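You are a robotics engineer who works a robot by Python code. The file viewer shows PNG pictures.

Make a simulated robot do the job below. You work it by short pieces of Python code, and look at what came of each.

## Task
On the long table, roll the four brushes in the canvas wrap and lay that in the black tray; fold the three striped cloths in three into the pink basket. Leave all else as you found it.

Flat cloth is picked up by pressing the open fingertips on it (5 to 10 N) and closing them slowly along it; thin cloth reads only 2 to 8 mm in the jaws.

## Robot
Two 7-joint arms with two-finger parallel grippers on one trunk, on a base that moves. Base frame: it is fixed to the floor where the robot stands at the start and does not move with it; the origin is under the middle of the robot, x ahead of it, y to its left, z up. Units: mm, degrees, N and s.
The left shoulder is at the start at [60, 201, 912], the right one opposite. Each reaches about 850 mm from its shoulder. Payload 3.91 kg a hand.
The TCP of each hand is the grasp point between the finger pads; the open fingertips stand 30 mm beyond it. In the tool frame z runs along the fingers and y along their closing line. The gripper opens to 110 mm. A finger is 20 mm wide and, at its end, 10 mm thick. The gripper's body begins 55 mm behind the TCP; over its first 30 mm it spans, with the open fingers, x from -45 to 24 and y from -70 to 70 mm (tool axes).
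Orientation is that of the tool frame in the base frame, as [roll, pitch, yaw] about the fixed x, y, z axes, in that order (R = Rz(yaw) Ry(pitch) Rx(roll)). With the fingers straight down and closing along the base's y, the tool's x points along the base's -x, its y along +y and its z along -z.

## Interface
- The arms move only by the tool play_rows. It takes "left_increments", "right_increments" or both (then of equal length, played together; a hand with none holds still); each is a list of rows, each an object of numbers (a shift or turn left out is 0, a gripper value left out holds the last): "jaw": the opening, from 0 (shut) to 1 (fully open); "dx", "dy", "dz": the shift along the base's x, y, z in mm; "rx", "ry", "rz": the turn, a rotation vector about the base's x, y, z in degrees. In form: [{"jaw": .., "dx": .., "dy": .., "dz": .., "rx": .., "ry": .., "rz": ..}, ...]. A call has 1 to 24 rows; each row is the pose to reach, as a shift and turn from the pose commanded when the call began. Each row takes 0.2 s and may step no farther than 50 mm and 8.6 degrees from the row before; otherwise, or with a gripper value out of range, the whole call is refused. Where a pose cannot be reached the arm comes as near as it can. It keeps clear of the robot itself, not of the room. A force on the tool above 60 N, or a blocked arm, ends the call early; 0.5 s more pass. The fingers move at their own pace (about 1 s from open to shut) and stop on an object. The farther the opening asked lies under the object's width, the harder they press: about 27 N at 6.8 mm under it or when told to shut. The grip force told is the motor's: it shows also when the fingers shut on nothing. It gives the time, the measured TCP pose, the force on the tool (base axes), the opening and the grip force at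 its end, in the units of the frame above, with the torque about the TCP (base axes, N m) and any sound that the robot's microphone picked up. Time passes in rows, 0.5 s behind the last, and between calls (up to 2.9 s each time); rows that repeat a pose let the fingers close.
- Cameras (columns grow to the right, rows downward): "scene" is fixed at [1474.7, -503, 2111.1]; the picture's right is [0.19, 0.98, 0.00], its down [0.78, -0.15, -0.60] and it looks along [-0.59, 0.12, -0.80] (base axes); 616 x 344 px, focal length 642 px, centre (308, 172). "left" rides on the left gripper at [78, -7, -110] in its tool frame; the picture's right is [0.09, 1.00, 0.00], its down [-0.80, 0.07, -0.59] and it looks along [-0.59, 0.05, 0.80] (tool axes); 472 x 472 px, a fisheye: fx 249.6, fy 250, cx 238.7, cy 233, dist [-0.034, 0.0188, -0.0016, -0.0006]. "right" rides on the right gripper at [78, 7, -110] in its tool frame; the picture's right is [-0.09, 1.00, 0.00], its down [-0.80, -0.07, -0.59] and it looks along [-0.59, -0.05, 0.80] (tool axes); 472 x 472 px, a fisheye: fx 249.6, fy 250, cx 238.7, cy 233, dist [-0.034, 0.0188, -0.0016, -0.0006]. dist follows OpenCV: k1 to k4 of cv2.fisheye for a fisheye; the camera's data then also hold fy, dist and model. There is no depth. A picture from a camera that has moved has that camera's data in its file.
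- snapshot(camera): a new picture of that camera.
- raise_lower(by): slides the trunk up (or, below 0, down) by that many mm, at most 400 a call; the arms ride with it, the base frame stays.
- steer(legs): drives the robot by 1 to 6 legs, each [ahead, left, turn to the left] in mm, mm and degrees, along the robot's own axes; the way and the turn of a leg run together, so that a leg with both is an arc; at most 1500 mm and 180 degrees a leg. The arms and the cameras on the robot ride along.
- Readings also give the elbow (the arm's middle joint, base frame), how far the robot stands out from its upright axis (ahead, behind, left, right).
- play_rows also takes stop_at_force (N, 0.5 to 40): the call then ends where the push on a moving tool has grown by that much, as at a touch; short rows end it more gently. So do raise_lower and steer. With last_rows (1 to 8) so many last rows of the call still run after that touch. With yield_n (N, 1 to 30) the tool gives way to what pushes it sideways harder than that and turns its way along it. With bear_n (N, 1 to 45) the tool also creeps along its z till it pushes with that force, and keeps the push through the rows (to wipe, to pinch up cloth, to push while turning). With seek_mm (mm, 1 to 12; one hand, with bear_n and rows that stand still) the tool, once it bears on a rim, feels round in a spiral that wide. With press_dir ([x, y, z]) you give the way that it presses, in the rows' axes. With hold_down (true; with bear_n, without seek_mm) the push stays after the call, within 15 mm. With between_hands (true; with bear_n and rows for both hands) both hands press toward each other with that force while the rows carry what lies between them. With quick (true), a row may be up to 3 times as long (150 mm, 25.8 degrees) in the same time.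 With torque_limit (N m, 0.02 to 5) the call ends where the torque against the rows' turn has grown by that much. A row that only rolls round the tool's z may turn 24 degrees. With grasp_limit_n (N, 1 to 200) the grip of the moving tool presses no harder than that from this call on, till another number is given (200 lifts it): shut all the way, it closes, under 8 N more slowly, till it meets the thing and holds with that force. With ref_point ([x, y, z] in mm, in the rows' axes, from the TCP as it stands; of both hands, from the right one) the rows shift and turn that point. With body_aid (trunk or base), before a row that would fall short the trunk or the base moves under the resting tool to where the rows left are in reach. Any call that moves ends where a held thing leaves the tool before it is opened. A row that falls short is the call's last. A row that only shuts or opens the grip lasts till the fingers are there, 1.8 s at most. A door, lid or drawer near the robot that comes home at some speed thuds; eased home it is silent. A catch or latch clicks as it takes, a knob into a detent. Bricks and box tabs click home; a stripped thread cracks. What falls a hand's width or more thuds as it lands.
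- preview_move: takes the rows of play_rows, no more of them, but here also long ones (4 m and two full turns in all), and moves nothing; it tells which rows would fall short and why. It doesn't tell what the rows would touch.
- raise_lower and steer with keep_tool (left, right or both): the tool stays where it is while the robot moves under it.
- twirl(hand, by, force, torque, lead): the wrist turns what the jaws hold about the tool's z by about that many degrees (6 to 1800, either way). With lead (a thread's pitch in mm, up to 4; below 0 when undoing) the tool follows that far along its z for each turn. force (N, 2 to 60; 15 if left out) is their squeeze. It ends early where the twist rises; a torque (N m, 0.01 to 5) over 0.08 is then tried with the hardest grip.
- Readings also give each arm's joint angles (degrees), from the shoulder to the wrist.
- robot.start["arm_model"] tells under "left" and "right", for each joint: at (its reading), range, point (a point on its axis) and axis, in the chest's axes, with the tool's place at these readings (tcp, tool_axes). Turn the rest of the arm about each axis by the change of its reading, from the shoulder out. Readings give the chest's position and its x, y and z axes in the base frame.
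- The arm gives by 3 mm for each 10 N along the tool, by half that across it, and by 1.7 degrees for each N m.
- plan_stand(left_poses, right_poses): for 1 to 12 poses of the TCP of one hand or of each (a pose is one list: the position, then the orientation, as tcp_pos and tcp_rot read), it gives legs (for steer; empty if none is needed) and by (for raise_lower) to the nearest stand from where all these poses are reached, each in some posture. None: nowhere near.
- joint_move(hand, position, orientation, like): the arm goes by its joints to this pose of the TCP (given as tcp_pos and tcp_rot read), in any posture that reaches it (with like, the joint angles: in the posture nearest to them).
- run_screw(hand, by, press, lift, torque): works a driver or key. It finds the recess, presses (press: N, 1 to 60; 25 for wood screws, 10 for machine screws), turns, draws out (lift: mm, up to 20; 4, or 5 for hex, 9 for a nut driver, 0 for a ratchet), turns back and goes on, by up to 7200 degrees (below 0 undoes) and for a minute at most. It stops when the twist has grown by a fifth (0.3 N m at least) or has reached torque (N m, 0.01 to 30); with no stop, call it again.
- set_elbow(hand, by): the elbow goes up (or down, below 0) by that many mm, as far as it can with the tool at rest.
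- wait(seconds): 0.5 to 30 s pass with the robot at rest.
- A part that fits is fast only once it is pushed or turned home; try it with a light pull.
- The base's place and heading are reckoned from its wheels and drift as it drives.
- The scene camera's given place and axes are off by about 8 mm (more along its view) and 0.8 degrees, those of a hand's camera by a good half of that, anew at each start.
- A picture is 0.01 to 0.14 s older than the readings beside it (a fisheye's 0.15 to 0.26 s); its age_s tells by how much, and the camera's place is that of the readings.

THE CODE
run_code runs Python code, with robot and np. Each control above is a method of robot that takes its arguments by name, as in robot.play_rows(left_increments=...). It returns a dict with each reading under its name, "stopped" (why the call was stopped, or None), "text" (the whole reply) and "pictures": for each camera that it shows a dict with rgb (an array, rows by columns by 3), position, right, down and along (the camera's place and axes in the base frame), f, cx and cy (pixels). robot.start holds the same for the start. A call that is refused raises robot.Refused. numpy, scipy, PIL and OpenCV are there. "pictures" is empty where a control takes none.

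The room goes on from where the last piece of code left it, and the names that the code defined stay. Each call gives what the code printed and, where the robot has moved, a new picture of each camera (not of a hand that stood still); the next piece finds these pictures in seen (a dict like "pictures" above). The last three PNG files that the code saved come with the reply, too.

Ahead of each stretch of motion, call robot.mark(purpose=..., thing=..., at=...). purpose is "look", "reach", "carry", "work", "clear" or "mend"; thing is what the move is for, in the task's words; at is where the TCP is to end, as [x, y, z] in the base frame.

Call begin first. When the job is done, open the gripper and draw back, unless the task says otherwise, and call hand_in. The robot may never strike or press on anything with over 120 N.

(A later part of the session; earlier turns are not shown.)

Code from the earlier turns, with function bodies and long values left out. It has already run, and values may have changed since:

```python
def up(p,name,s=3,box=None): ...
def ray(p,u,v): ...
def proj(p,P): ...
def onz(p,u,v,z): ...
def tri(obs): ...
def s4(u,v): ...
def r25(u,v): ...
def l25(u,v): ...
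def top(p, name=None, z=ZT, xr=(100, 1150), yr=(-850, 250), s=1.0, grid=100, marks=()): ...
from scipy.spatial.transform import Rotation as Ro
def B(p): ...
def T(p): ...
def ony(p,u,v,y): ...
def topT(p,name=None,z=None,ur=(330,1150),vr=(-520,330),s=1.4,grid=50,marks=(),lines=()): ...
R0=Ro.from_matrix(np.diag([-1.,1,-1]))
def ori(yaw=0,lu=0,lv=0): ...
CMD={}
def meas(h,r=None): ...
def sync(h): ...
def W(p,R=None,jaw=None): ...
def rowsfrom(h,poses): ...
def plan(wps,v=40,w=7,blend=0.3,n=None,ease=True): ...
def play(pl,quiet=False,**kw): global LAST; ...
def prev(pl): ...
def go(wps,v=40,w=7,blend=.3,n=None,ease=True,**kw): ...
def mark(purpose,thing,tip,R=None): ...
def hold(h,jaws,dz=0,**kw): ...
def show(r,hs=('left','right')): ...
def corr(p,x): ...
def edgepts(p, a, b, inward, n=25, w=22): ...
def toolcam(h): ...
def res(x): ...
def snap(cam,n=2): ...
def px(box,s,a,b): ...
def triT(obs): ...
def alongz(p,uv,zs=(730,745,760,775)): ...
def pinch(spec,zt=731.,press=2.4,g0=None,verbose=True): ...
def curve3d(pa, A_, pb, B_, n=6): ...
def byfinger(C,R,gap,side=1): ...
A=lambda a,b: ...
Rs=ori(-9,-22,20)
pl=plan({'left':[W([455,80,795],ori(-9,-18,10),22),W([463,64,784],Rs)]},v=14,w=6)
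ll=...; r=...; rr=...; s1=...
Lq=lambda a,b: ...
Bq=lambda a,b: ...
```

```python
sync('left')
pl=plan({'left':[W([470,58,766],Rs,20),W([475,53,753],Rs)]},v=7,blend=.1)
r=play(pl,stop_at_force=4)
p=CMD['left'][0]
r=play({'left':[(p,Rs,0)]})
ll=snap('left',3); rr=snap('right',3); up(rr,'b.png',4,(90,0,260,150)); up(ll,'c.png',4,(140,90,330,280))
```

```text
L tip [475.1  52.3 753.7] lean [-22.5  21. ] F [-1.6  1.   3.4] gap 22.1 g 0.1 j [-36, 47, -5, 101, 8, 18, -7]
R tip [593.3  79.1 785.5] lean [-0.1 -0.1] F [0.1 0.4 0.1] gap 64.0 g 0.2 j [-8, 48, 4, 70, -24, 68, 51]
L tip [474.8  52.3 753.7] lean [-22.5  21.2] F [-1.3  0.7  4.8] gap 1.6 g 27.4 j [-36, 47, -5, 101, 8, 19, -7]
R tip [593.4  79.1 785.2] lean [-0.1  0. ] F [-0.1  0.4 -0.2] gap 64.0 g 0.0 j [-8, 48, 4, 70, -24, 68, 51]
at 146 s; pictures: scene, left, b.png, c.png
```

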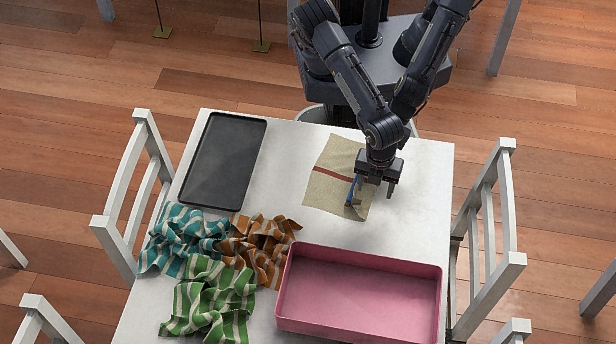

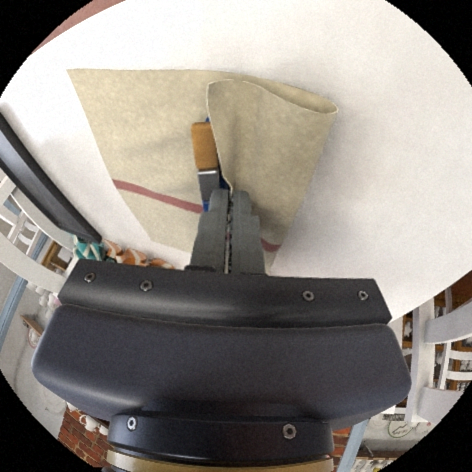

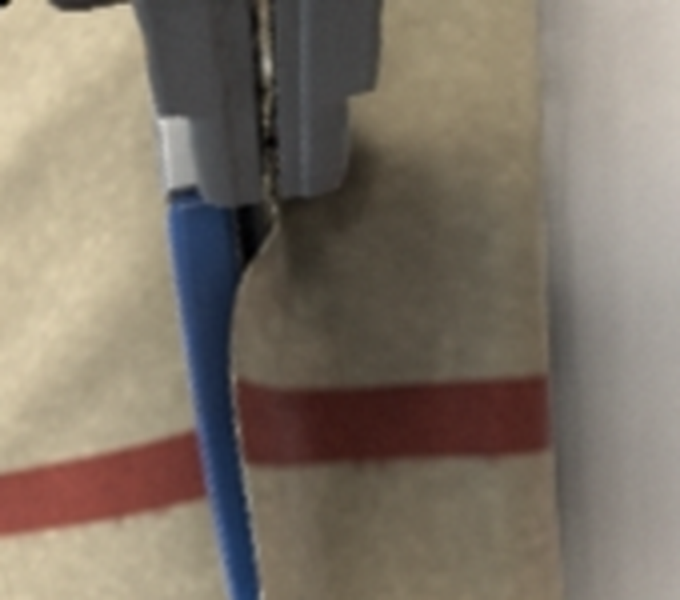

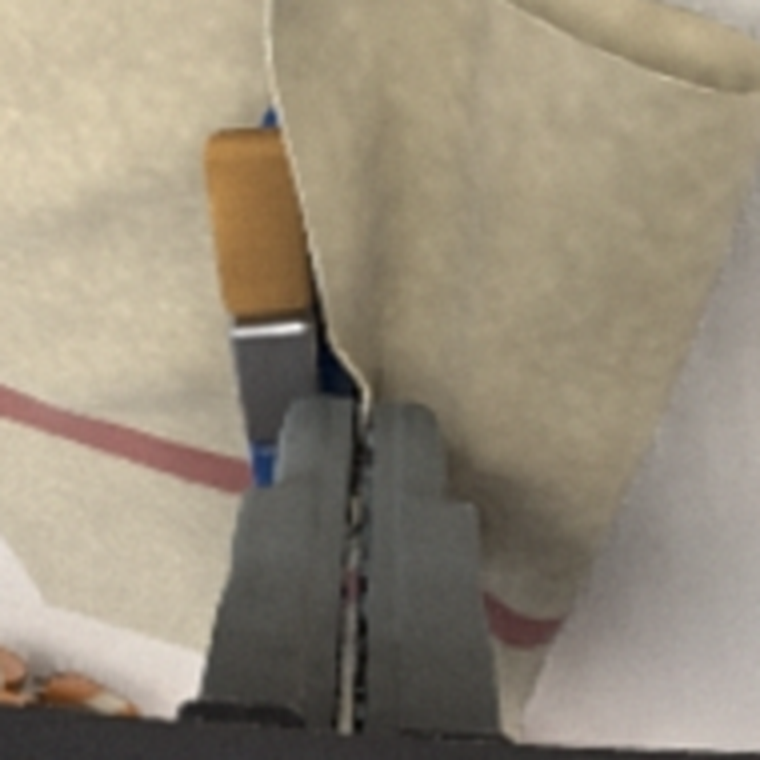

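```python
mark('work','canvas wrap',[473,1,755])
sync('left')
pl=plan({'left':[W([475,52,766],ori(-9,-22,15)),W([475,44,776],ori(-9,-21,0)),W([474,26,776],ori(-9,-19,-20)),W([473,10,767],ori(-9,-17,-38)),W([473,1,756],ori(-9,-15,-50))]},v=10,w=6.5,blend=.15)
r=prev(pl)
if 'every row' in r['text']:
    r=play(pl); s1=snap('scene',4)
    ll=snap('left',3); rr=snap('right',3); up(rr,'b.png',3,(40,0,300,260)); up(ll,'c.png',3.5,(110,40,370,280)); up(s1,'a.png',8,(300,125,420,230))
```

```text
preview 13 rows: every row is in reach
L tip [473.6   0.9 755.2] lean [-20.5 -51.1] F [ 2.8 -0.2 -0.6] gap 1.6 g 26.7 j [-66, 84, -11, 53, -45, 89, 44]
R tip [593.5  78.7 785.3] lean [-0.  -0.1] F [0.1 0.7 0.1] gap 64.0 g 0.1 j [-8, 48, 4, 69, -24, 68, 51]
at 151 s; pictures: scene, left, b.png, c.png, a.png
```

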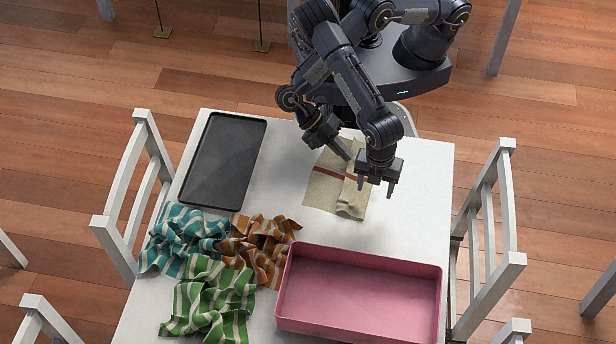

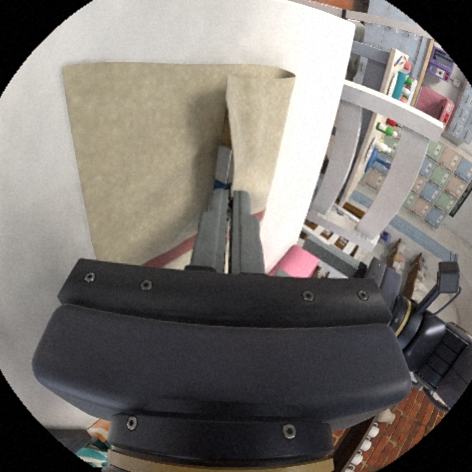

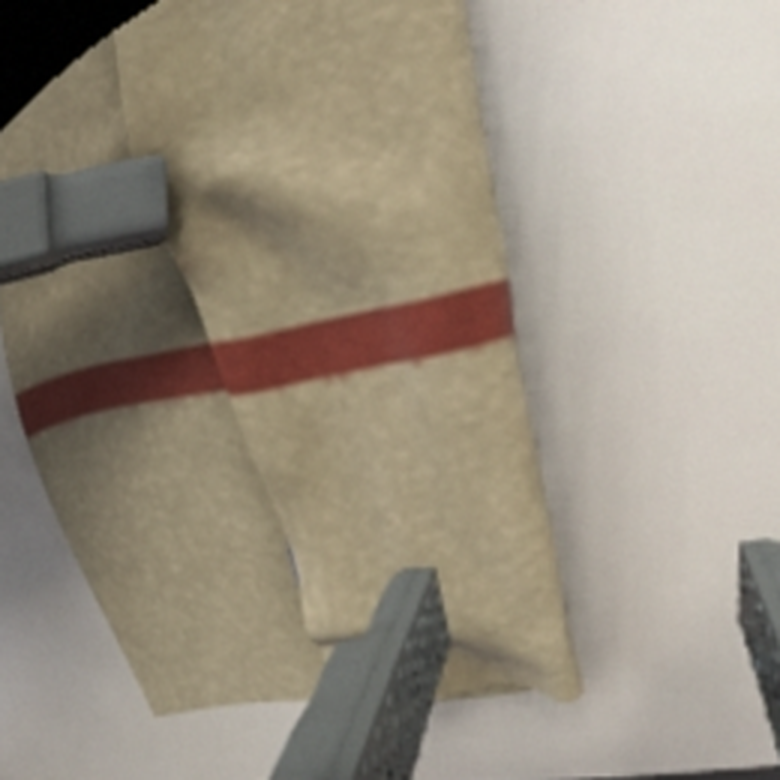

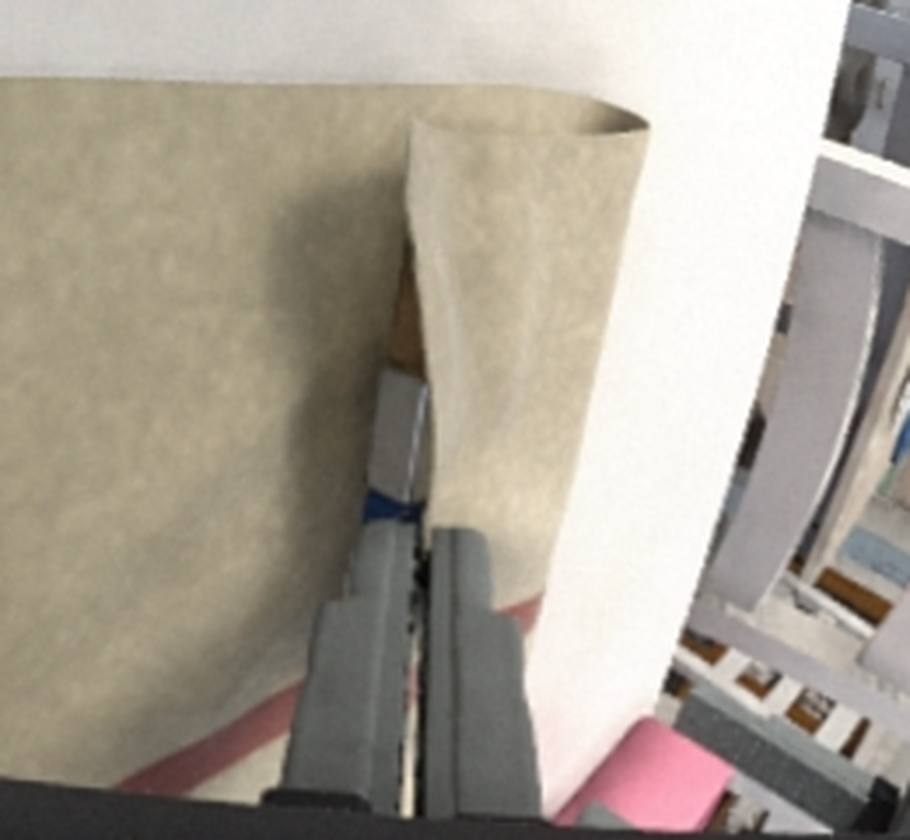

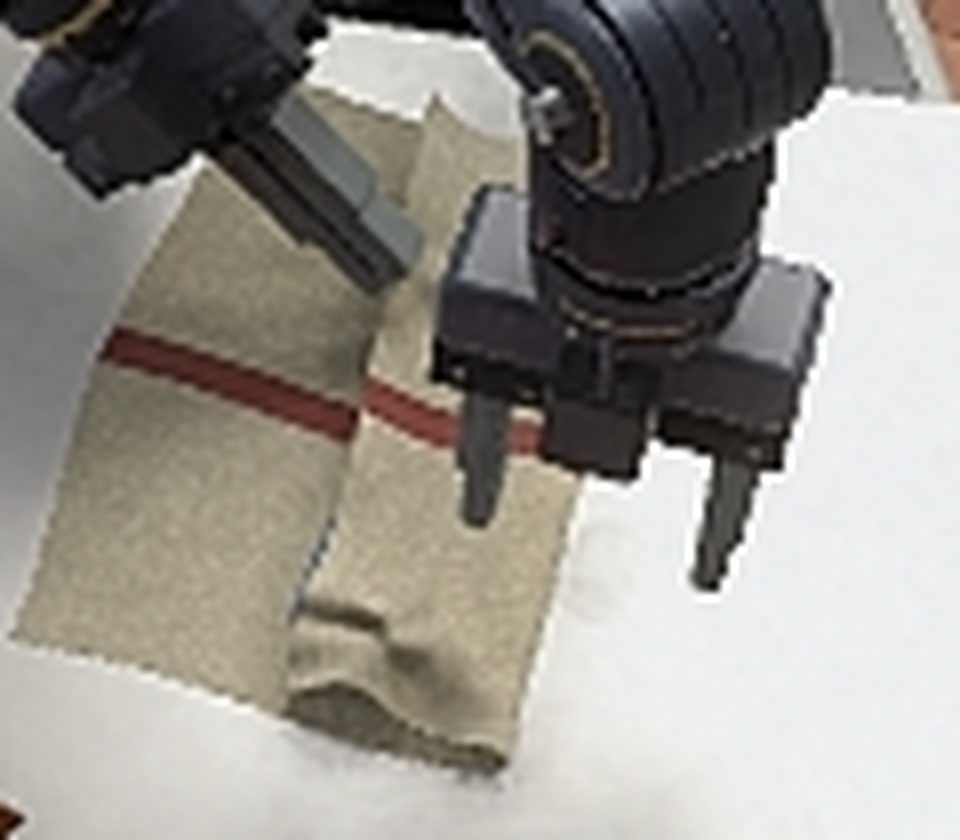

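```python
A=lambda a,b:(s1,px((300,125),8,a,b)); Lq=lambda a,b:(ll,px((110,40),3.5,a,b)); Bq=lambda a,b:(rr,px((40,0),3,a,b))
print('ferrule bottom',[alongz(ll,Lq(*q)[1],(731.5,)) for q in [(378,370),(366,487)]],'top',[alongz(ll,Lq(*q)[1],(744,)) for q in [(422,385),(412,500)]])
print('blue far',alongz(s1,A(318,560)[1],(738,744)),alongz(rr,Bq(296,570)[1],(738,744)))
print('stripe edge',triT([A(365,392),Bq(222,370)]),'near corner',triT([A(437,93),Lq(413,120)]))
print('rear',[alongz(rr,Bq(*q)[1],(738,)) for q in [(467,10),(513,310),(560,560),(582,690)]],alongz(ll,Lq(650,125)[1],(738,)))
print('tail edge',[alongz(s1,A(*q)[1],(731,)) for q in [(105,342),(12,638)]])
topT(s1,'a.png',z=744,ur=(370,680),vr=(-120,130),s=3,grid=20)
```

```text
ferrule bottom [[[448.0, 17.0, 732.0]], [[475.0, 14.0, 732.0]]] top [[[446.0, 16.0, 744.0]], [[472.0, 14.0, 744.0]]]
blue far [[586.0, -9.0, 738.0], [591.0, -8.0, 744.0]] [[590.0, -12.0, 738.0], [588.0, -8.0, 744.0]]
stripe edge (array([524.9,  -2.7, 750.4]), [0.4, 0.4]) near corner (array([392. ,   2.2, 752.1]), [0.2, 0.2])
rear [[[454.0, 82.0, 738.0]], [[536.0, 73.0, 738.0]], [[608.0, 66.0, 738.0]], [[653.0, 62.0, 738.0]]] [[408.0, 103.0, 738.0]]
tail edge [[[506.0, -94.0, 731.0]], [[631.0, -102.0, 731.0]]]
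at 151 s; pictures: a.png
```

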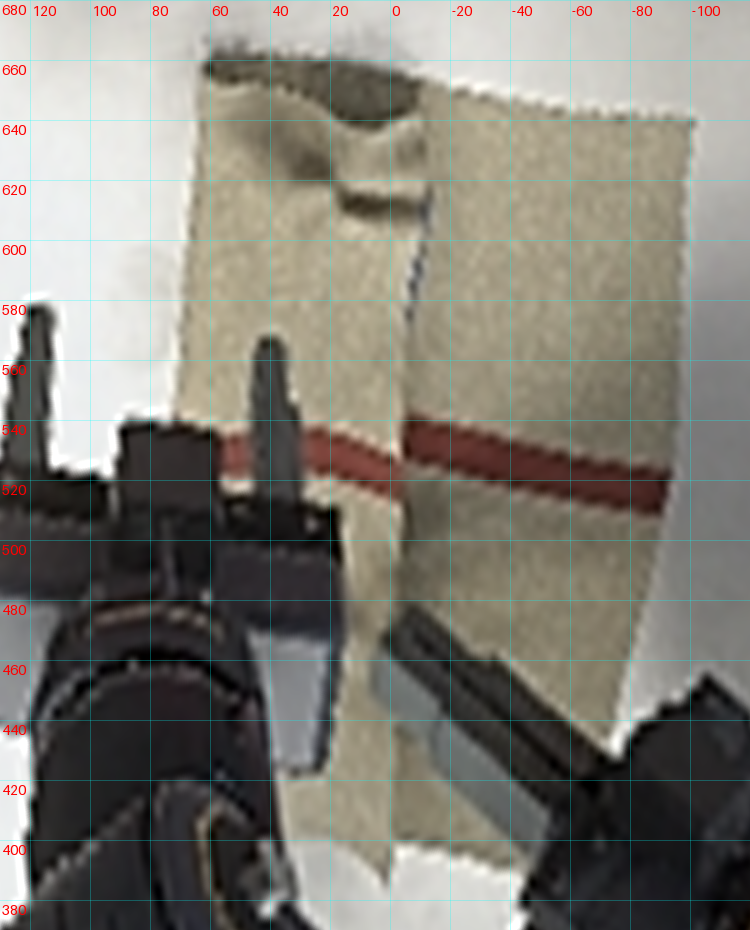

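```python
mark('reach','canvas wrap',[540,36,734.5])
sync('left');sync('right'); RR=ori(-9.5)
RLc=CMD['left'][1]
pl=plan({'left':[W([473,-5,752]),W([472,-10,748]),W([472,-10,748])],
         'right':[W([565,52,782],RR,80),W([541,37,768]),W([541,37,752])]},v=14,blend=.15)
r=prev(pl)
if 'every row' in r['text']:
    r=play(pl); s1=snap('scene',4)
    rr=snap('right',3); topT(rr,'b.png',z=744,ur=(420,600),vr=(-40,110),s=4,grid=10); up(s1,'a.png',8,(300,125,420,230))
```

```text
preview 8 rows: every row is in reach
L tip [472.   -9.8 748.3] lean [-20.5 -51.1] F [ 3.  -0.1 -0.6] gap 1.6 g 27.0 j [-66, 86, -10, 51, -44, 90, 45]
R tip [541.1  37.5 752.3] lean [ 0.  -0.3] F [ 0.   0.5 -0.4] gap 80.6 g 0.1 j [-7, 40, 2, 89, -26, 56, 54]
at 152 s; pictures: scene, right, left, b.png, a.png
```

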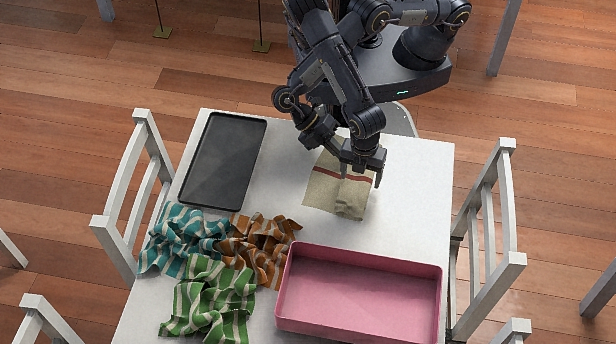

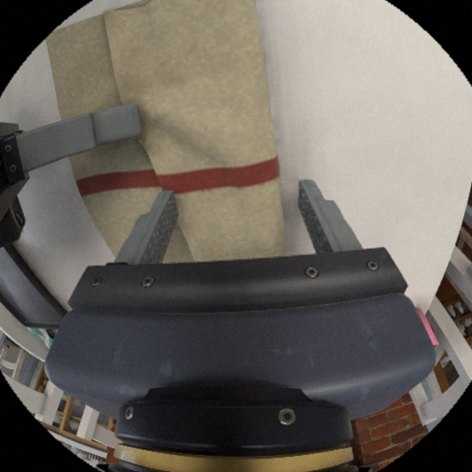

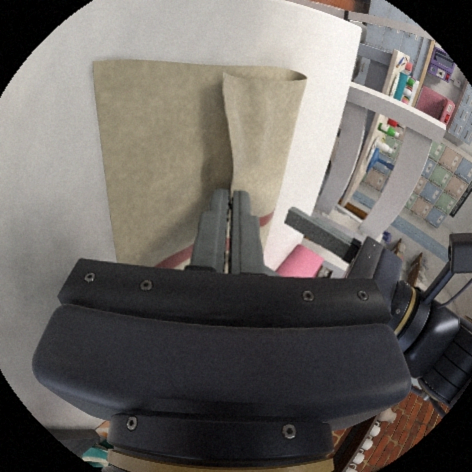

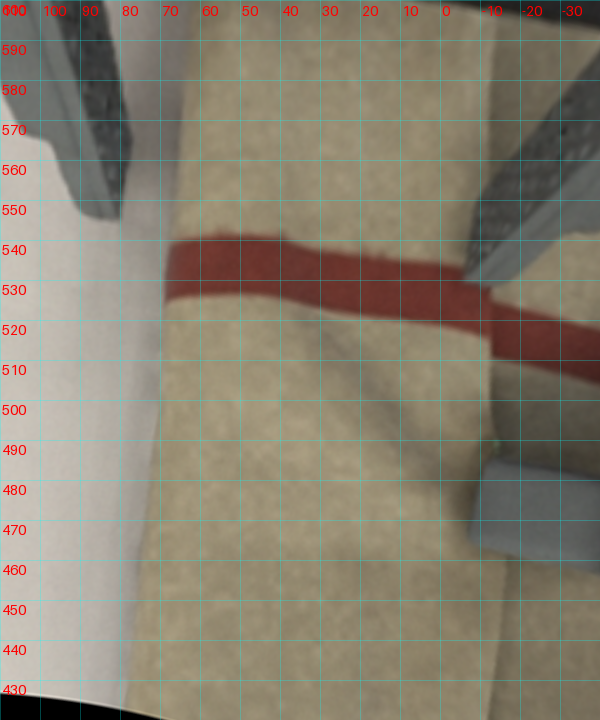

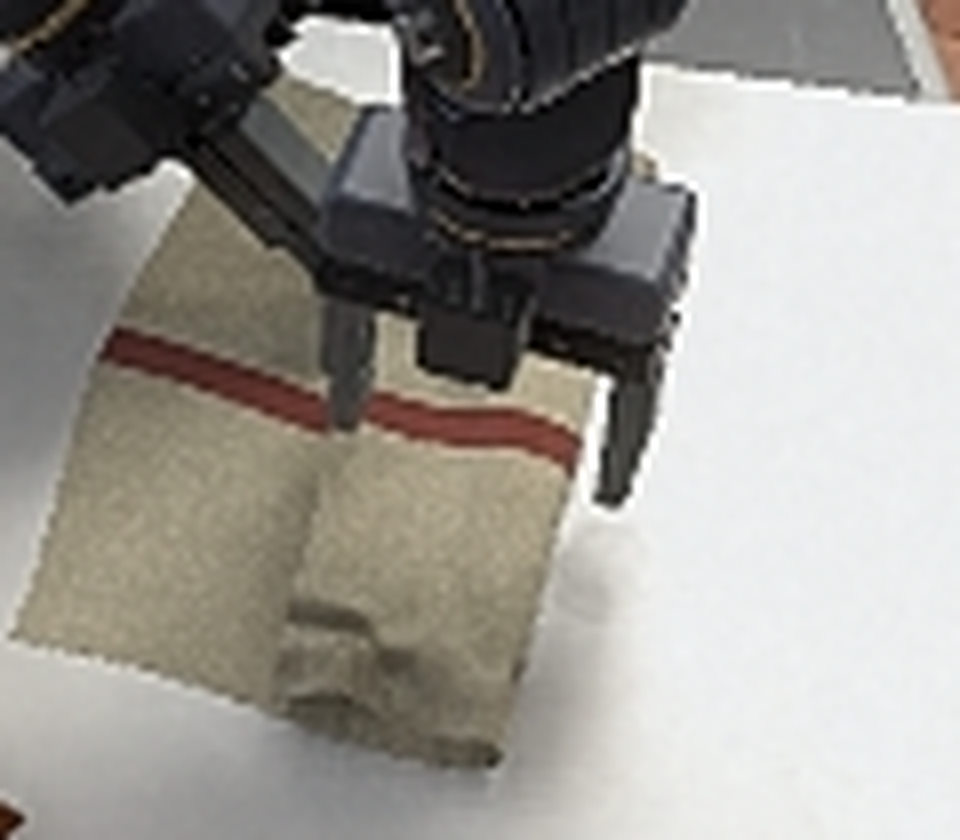

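```python
sync('right')
r=play({'right':[(np.array([541,36,z]),RR,None) for z in (748,743,738,735,733.8)]},stop_at_force=3)
if CMD['right'][0][2]<737:
    pL,RLc=CMD['left']; zl=RLc.apply([0,0,1])
    r=play({'left':[(pL+[0,0,2],RLc,14),(pL+[0,0,3]-3*zl,RLc,14),(pL+[0,0,4]-12*zl,RLc,14),(pL+[0,0,6]-25*zl,RLc,14)]},quiet=True)
    pR=np.array([541,36,733.8])
    r=play({'right':[(pR+[0,1.2*i,0.1*i],RR,j) for i,j in enumerate([74,66,58,50,42])]+[(pR+[0,5,.5],RR,20)]},grasp_limit_n=20)
    s1=snap('scene',4); rr=snap('right',3); ll=snap('left',3)
    up(rr,'b.png',2.5,(40,0,380,280)); up(ll,'c.png',3.5,(110,40,370,280)); up(s1,'a.png',8,(300,125,420,230))
```

```text
L tip [472.   -9.6 748.3] lean [-20.5 -51.1] F [ 3.1 -0.3 -0.8] gap 1.6 g 26.9 j [-66, 86, -10, 51, -44, 90, 45]
R tip [541.1  35.4 733.4] lean [0.  0.2] F [-0.1  0.5  0.5] gap 80.6 g 0.1 j [-6, 42, 1, 90, -26, 54, 55]
L tip [466.8 -27.7 769.4] lean [-20.4 -51.1] F [ 3.1 -0.2 -0.7] gap 13.4 g 0.1 j [-68, 86, -10, 47, -43, 94, 43]
R tip [541.3  41.1 734.4] lean [0.  0.1] F [-0.3 -0.   0.6] gap 38.7 g 13.5 j [-5, 43, 4, 89, -28, 55, 57]
at 162 s; pictures: scene, right, left, b.png, c.png, a.png
```

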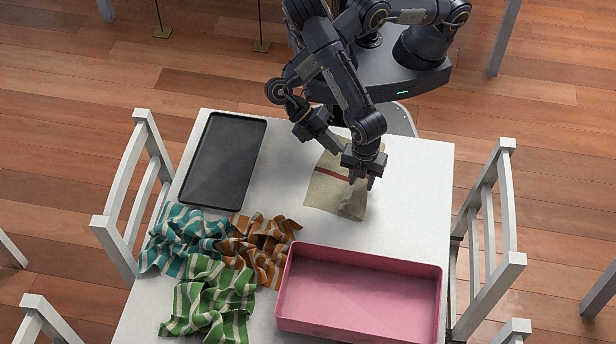

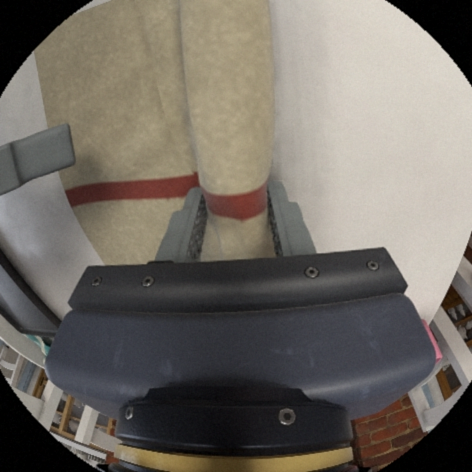

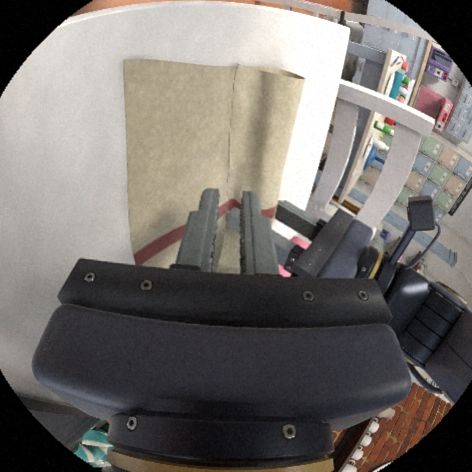

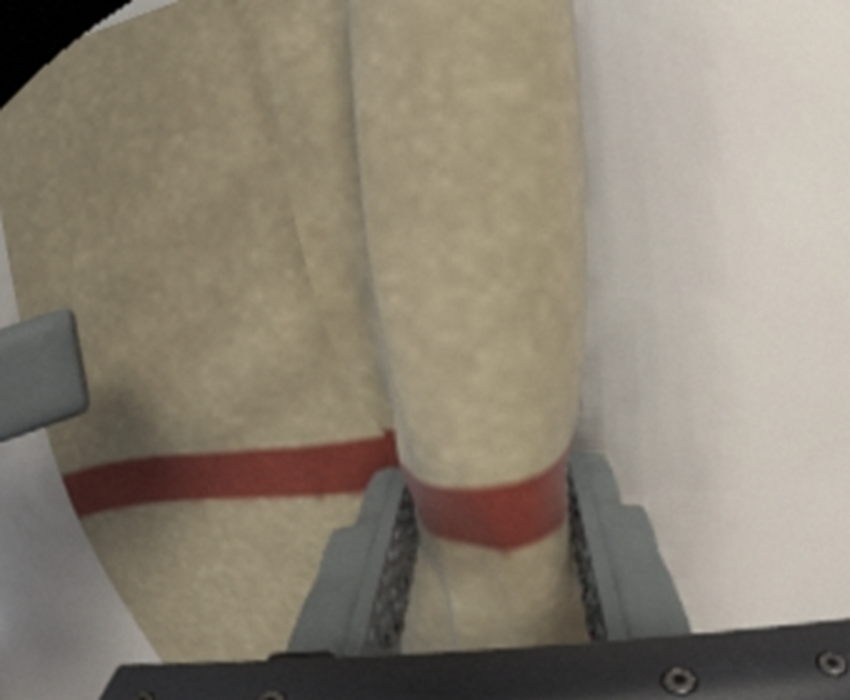

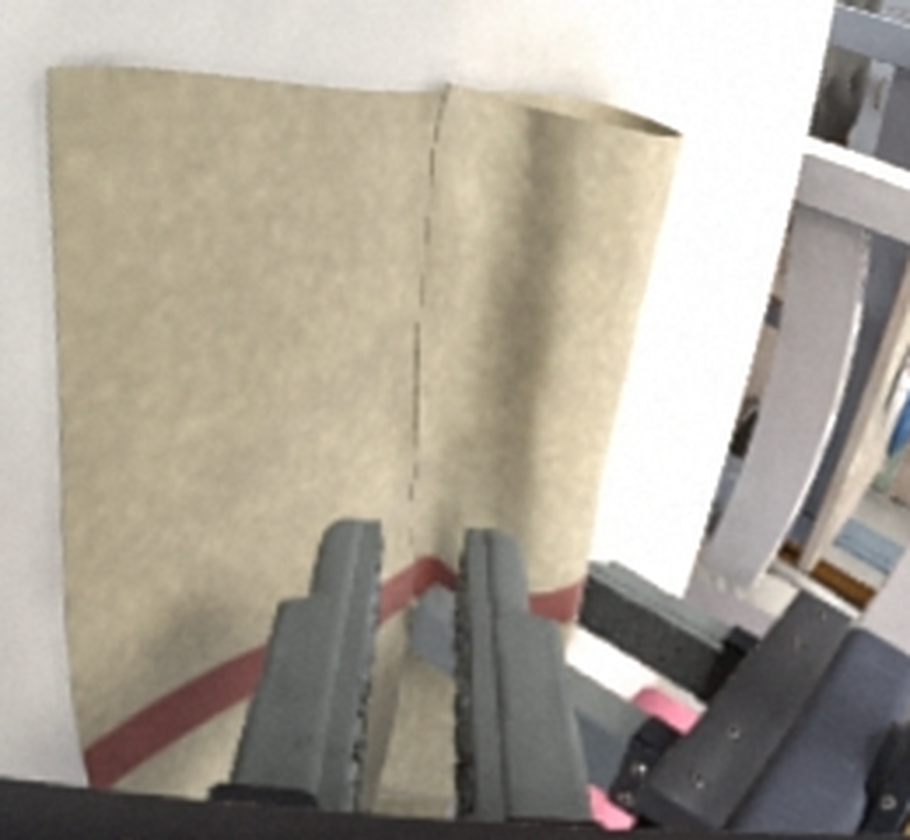

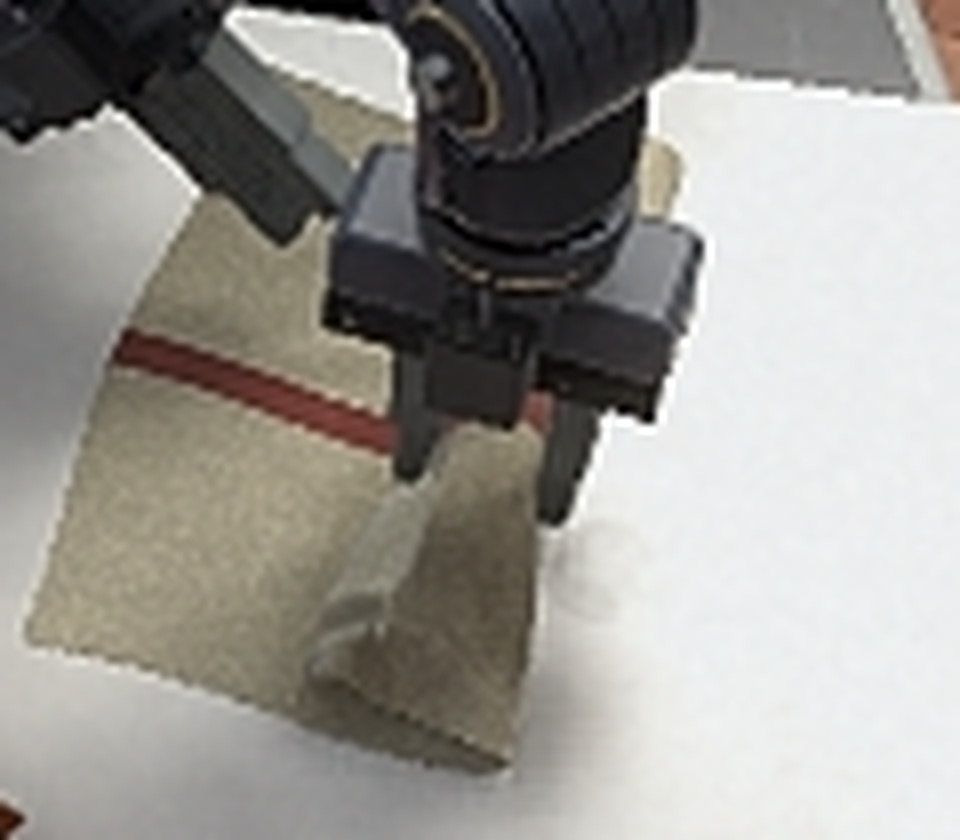

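```python
sync('left');sync('right')
mark('clear','canvas wrap',[400,150,810])
pl=plan({'left':[W([425,-30,790],ori(-9,-22,-42)),W([385,30,805],ori(-9,-25,-18),50),W([385,110,808],ori(-9,-22,0)),W([400,160,810],ori(-9,-18,0))]},v=30,w=7)
r=prev(pl)
if 'every row' in r['text']:
    play(pl,quiet=True)
    def rot(th,yaw=-9.5,pitch=0): 
        ax=Ro.from_euler('z',yaw,degrees=True)
        return ax*Ro.from_euler('x',th,degrees=True)*Ro.from_euler('y',pitch,degrees=True)*R0
    pl=plan({'right':[W([541,42,748],rot(8)),W([541,44,768],rot(32)),W([541,46,783],rot(58)),W([540,46,792],rot(83)),W([538,36,776],rot(76)),W([537,30,764],rot(70)),W([540,48,762.5],rot(70)),W([543,70,762.5],rot(70))]},v=14,w=6.5,blend=.15)
    r=prev(pl)
    if 'every row' in r['text']:
        mark('work','canvas wrap',[543,70,762],rot(70))
        r=play(pl); s1=snap('scene',4); rr=snap('right',3); ll=snap('left',3)
        up(rr,'b.png',3,(60,0,380,280)); up(ll,'c.png',4,(20,60,260,280)); up(s1,'a.png',8,(300,125,420,230))
```

```text
preview 11 rows: every row is in reach
preview 20 rows: every row is in reach
L tip [399.4 158.5 809.5] lean [-18.3  -0.1] F [0.7 0.3 0.5] gap 49.9 g 0.0 j [-5, 34, 37, 112, -57, 50, 45]
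R tip [542.9  70.  761.9] lean [-25.  -69.5] F [ 0.2  0.4 -1. ] gap 38.1 g 14.5 j [63, 63, 60, 108, 6, 17, -11]
at 176 s; pictures: scene, right, left, b.png, c.png, a.png
```

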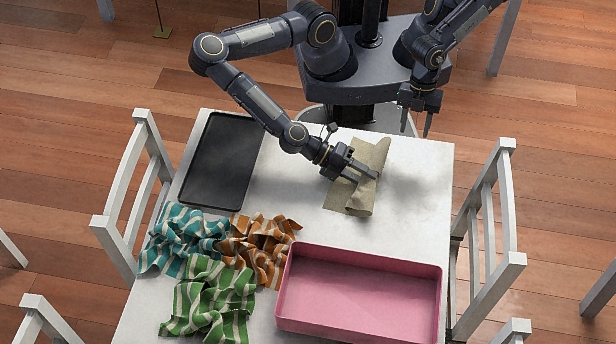

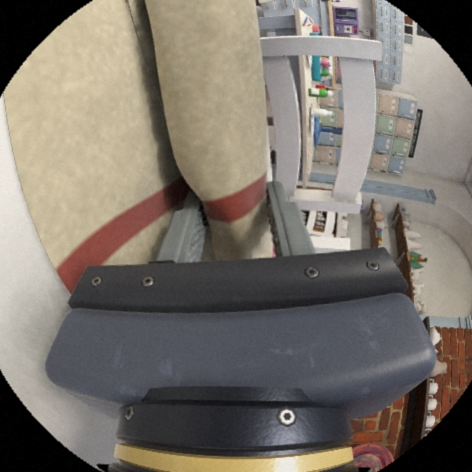

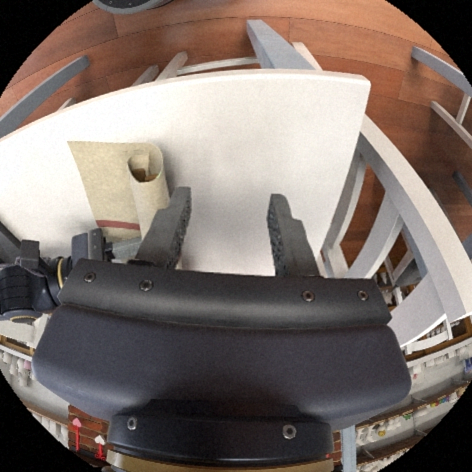

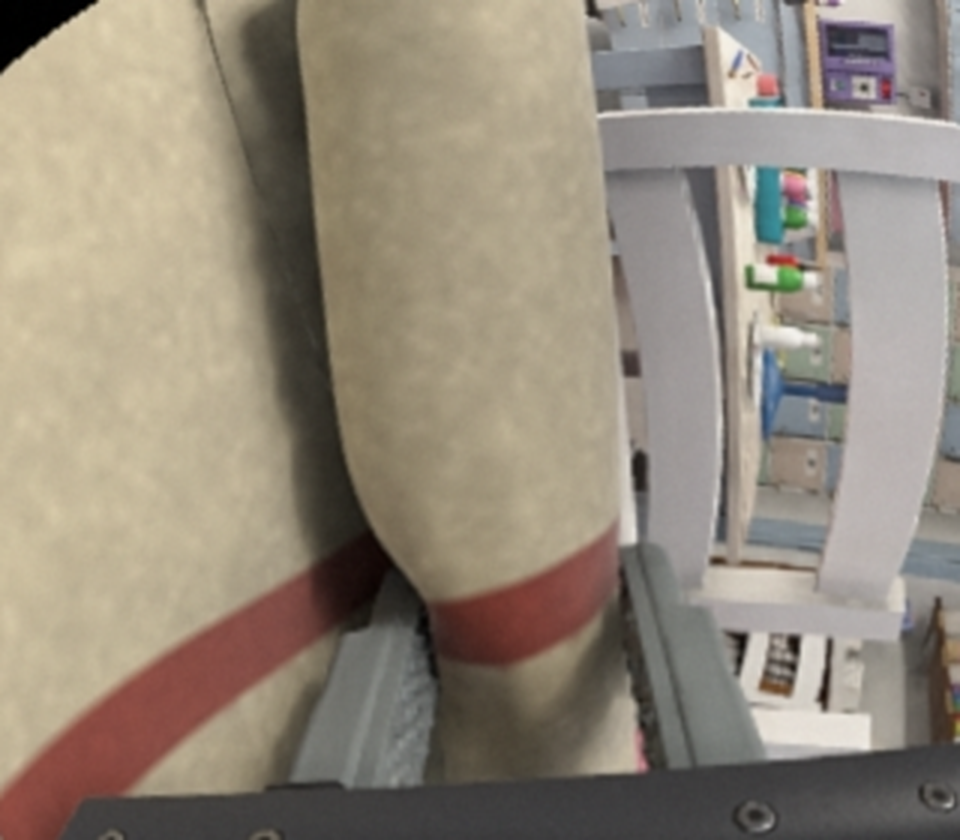

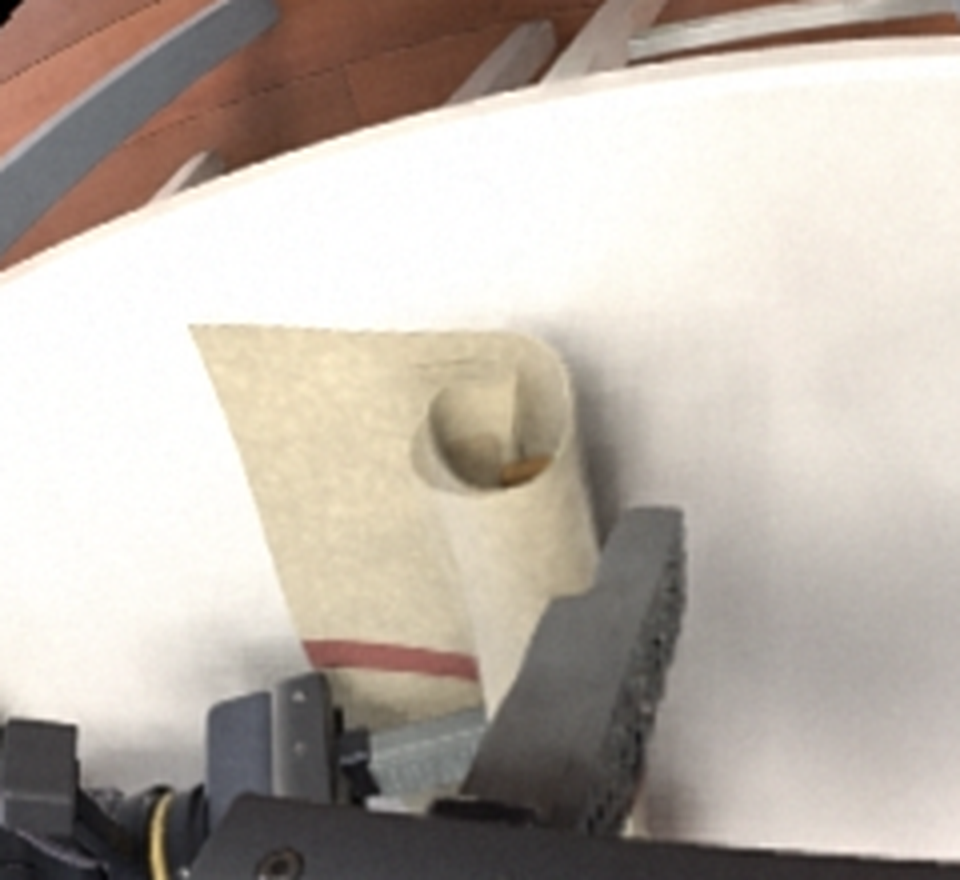

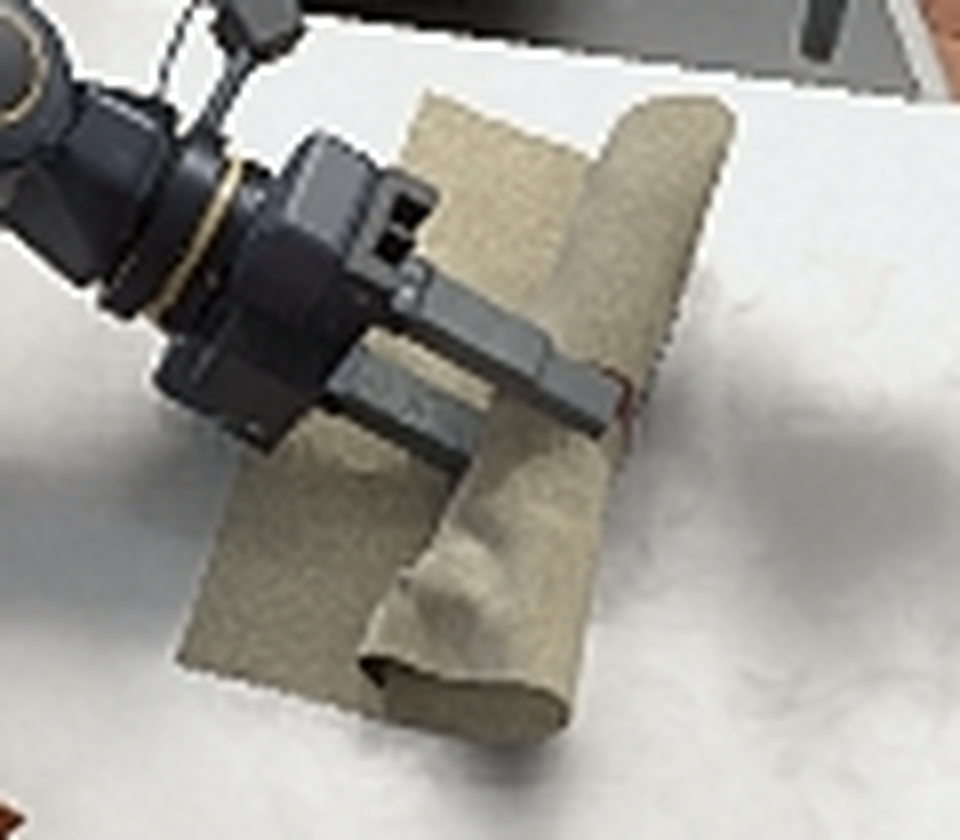

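```python
sync('left')
mark('reach','canvas wrap',[503,70,736])
pl=plan({'left':[W([455,110,815],rot(0,pitch=-8),66),W([502,70,808],rot(0)),W([503,70,790],rot(0))]},v=25,w=7)
r=prev(pl)
if 'every row' in r['text']:
    r=play(pl); ll=snap('left',3)
    topT(ll,'b.png',z=765,ur=(380,580),vr=(-10,150),s=4,grid=10,marks=[(503,70)]); up(ll,'c.png',3,(80,0,380,280))
```

```text
preview 8 rows: every row is in reach
L tip [503.   70.4 791. ] lean [ 0.2 -0. ] F [-0.1 -0.  -0.3] gap 65.9 g 0.0 j [-21, 64, 35, 65, -47, 79, 30]
R tip [542.5  69.3 762.1] lean [-24.8 -69.6] F [-0.2  0.3 -0.9] gap 37.8 g 15.3 j [63, 63, 60, 108, 6, 18, -11]
at 180 s; pictures: scene, left, b.png, c.png
```

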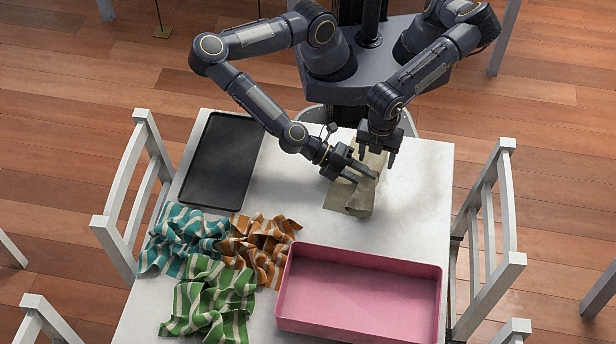

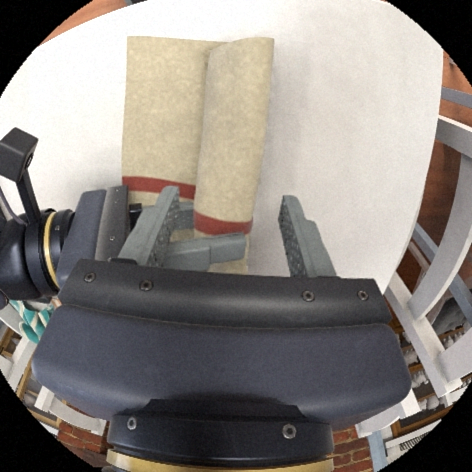

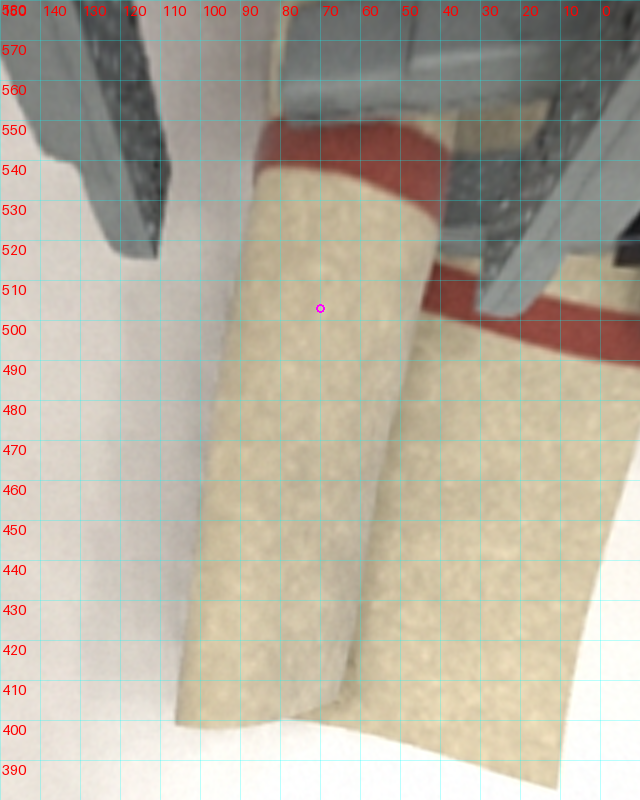

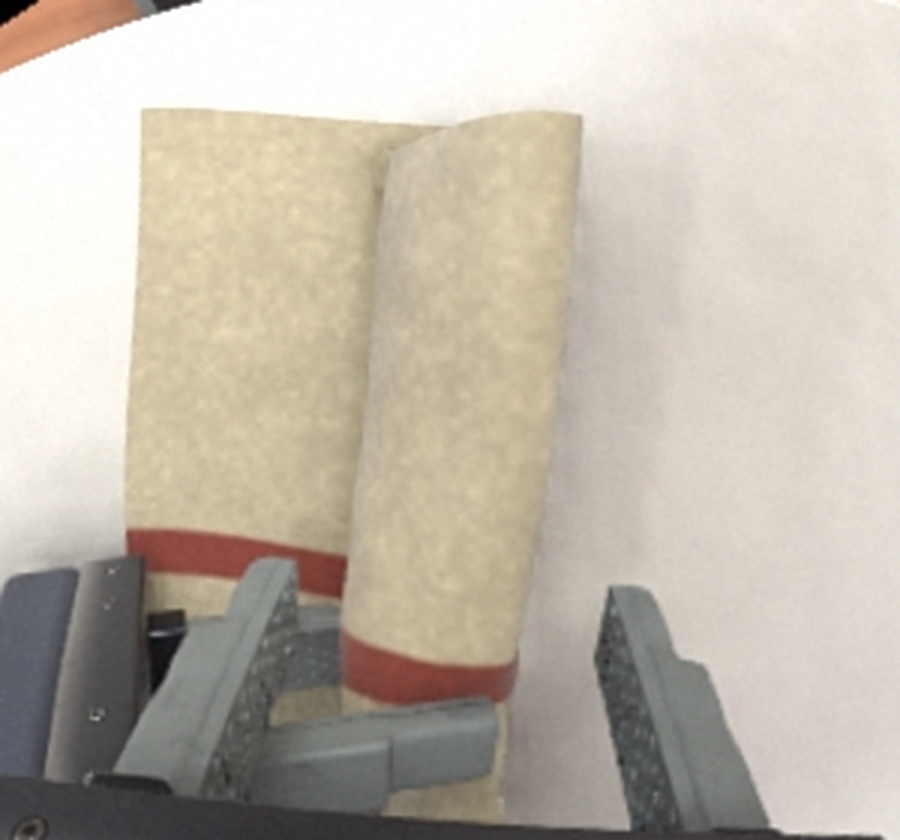

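```python
sync('left');sync('right')
pL=np.array([503,69,735.]); RLv=rot(0)
r=play({'left':[(pL+[0,0,z],RLv,j) for z,j in [(45,66),(30,66),(16,66),(6,62),(1,52),(0,42)]]},grasp_limit_n=200,quiet=True)
pR,RRc=CMD['right']; zr=RRc.apply([0,0,1]); yr=RRc.apply([0,1,0])
r=play({'right':[(pR+2*yr,RRc,46),(pR+4*yr-2*zr,RRc,46),(pR+4*yr-8*zr,RRc,46),(pR+4*yr-20*zr,RRc,46),(pR+4*yr-36*zr,RRc,46),(pR+5*yr-50*zr,RRc,46)]},grasp_limit_n=200,quiet=True)
r=play({'left':[(pL,RLv,10)]},grasp_limit_n=18)
s1=snap('scene',4); rr=snap('right',3); ll=snap('left',3)
up(rr,'b.png',3,(60,0,380,280)); up(ll,'c.png',3,(80,0,380,280)); up(s1,'a.png',8,(300,125,420,230))
```

```text
L tip [502.6  69.7 735. ] lean [ 0.2 -0.2] F [0.2 0.6 1.8] gap 26.2 g 16.0 j [-19, 68, 34, 68, -50, 72, 32]
R tip [535.1  25.1 784.2] lean [-24.8 -69.7] F [0.1 0.8 0. ] gap 45.8 g 0.2 j [72, 59, 64, 110, 5, 24, -9]
at 185 s; pictures: scene, right, left, b.png, c.png, a.png
```

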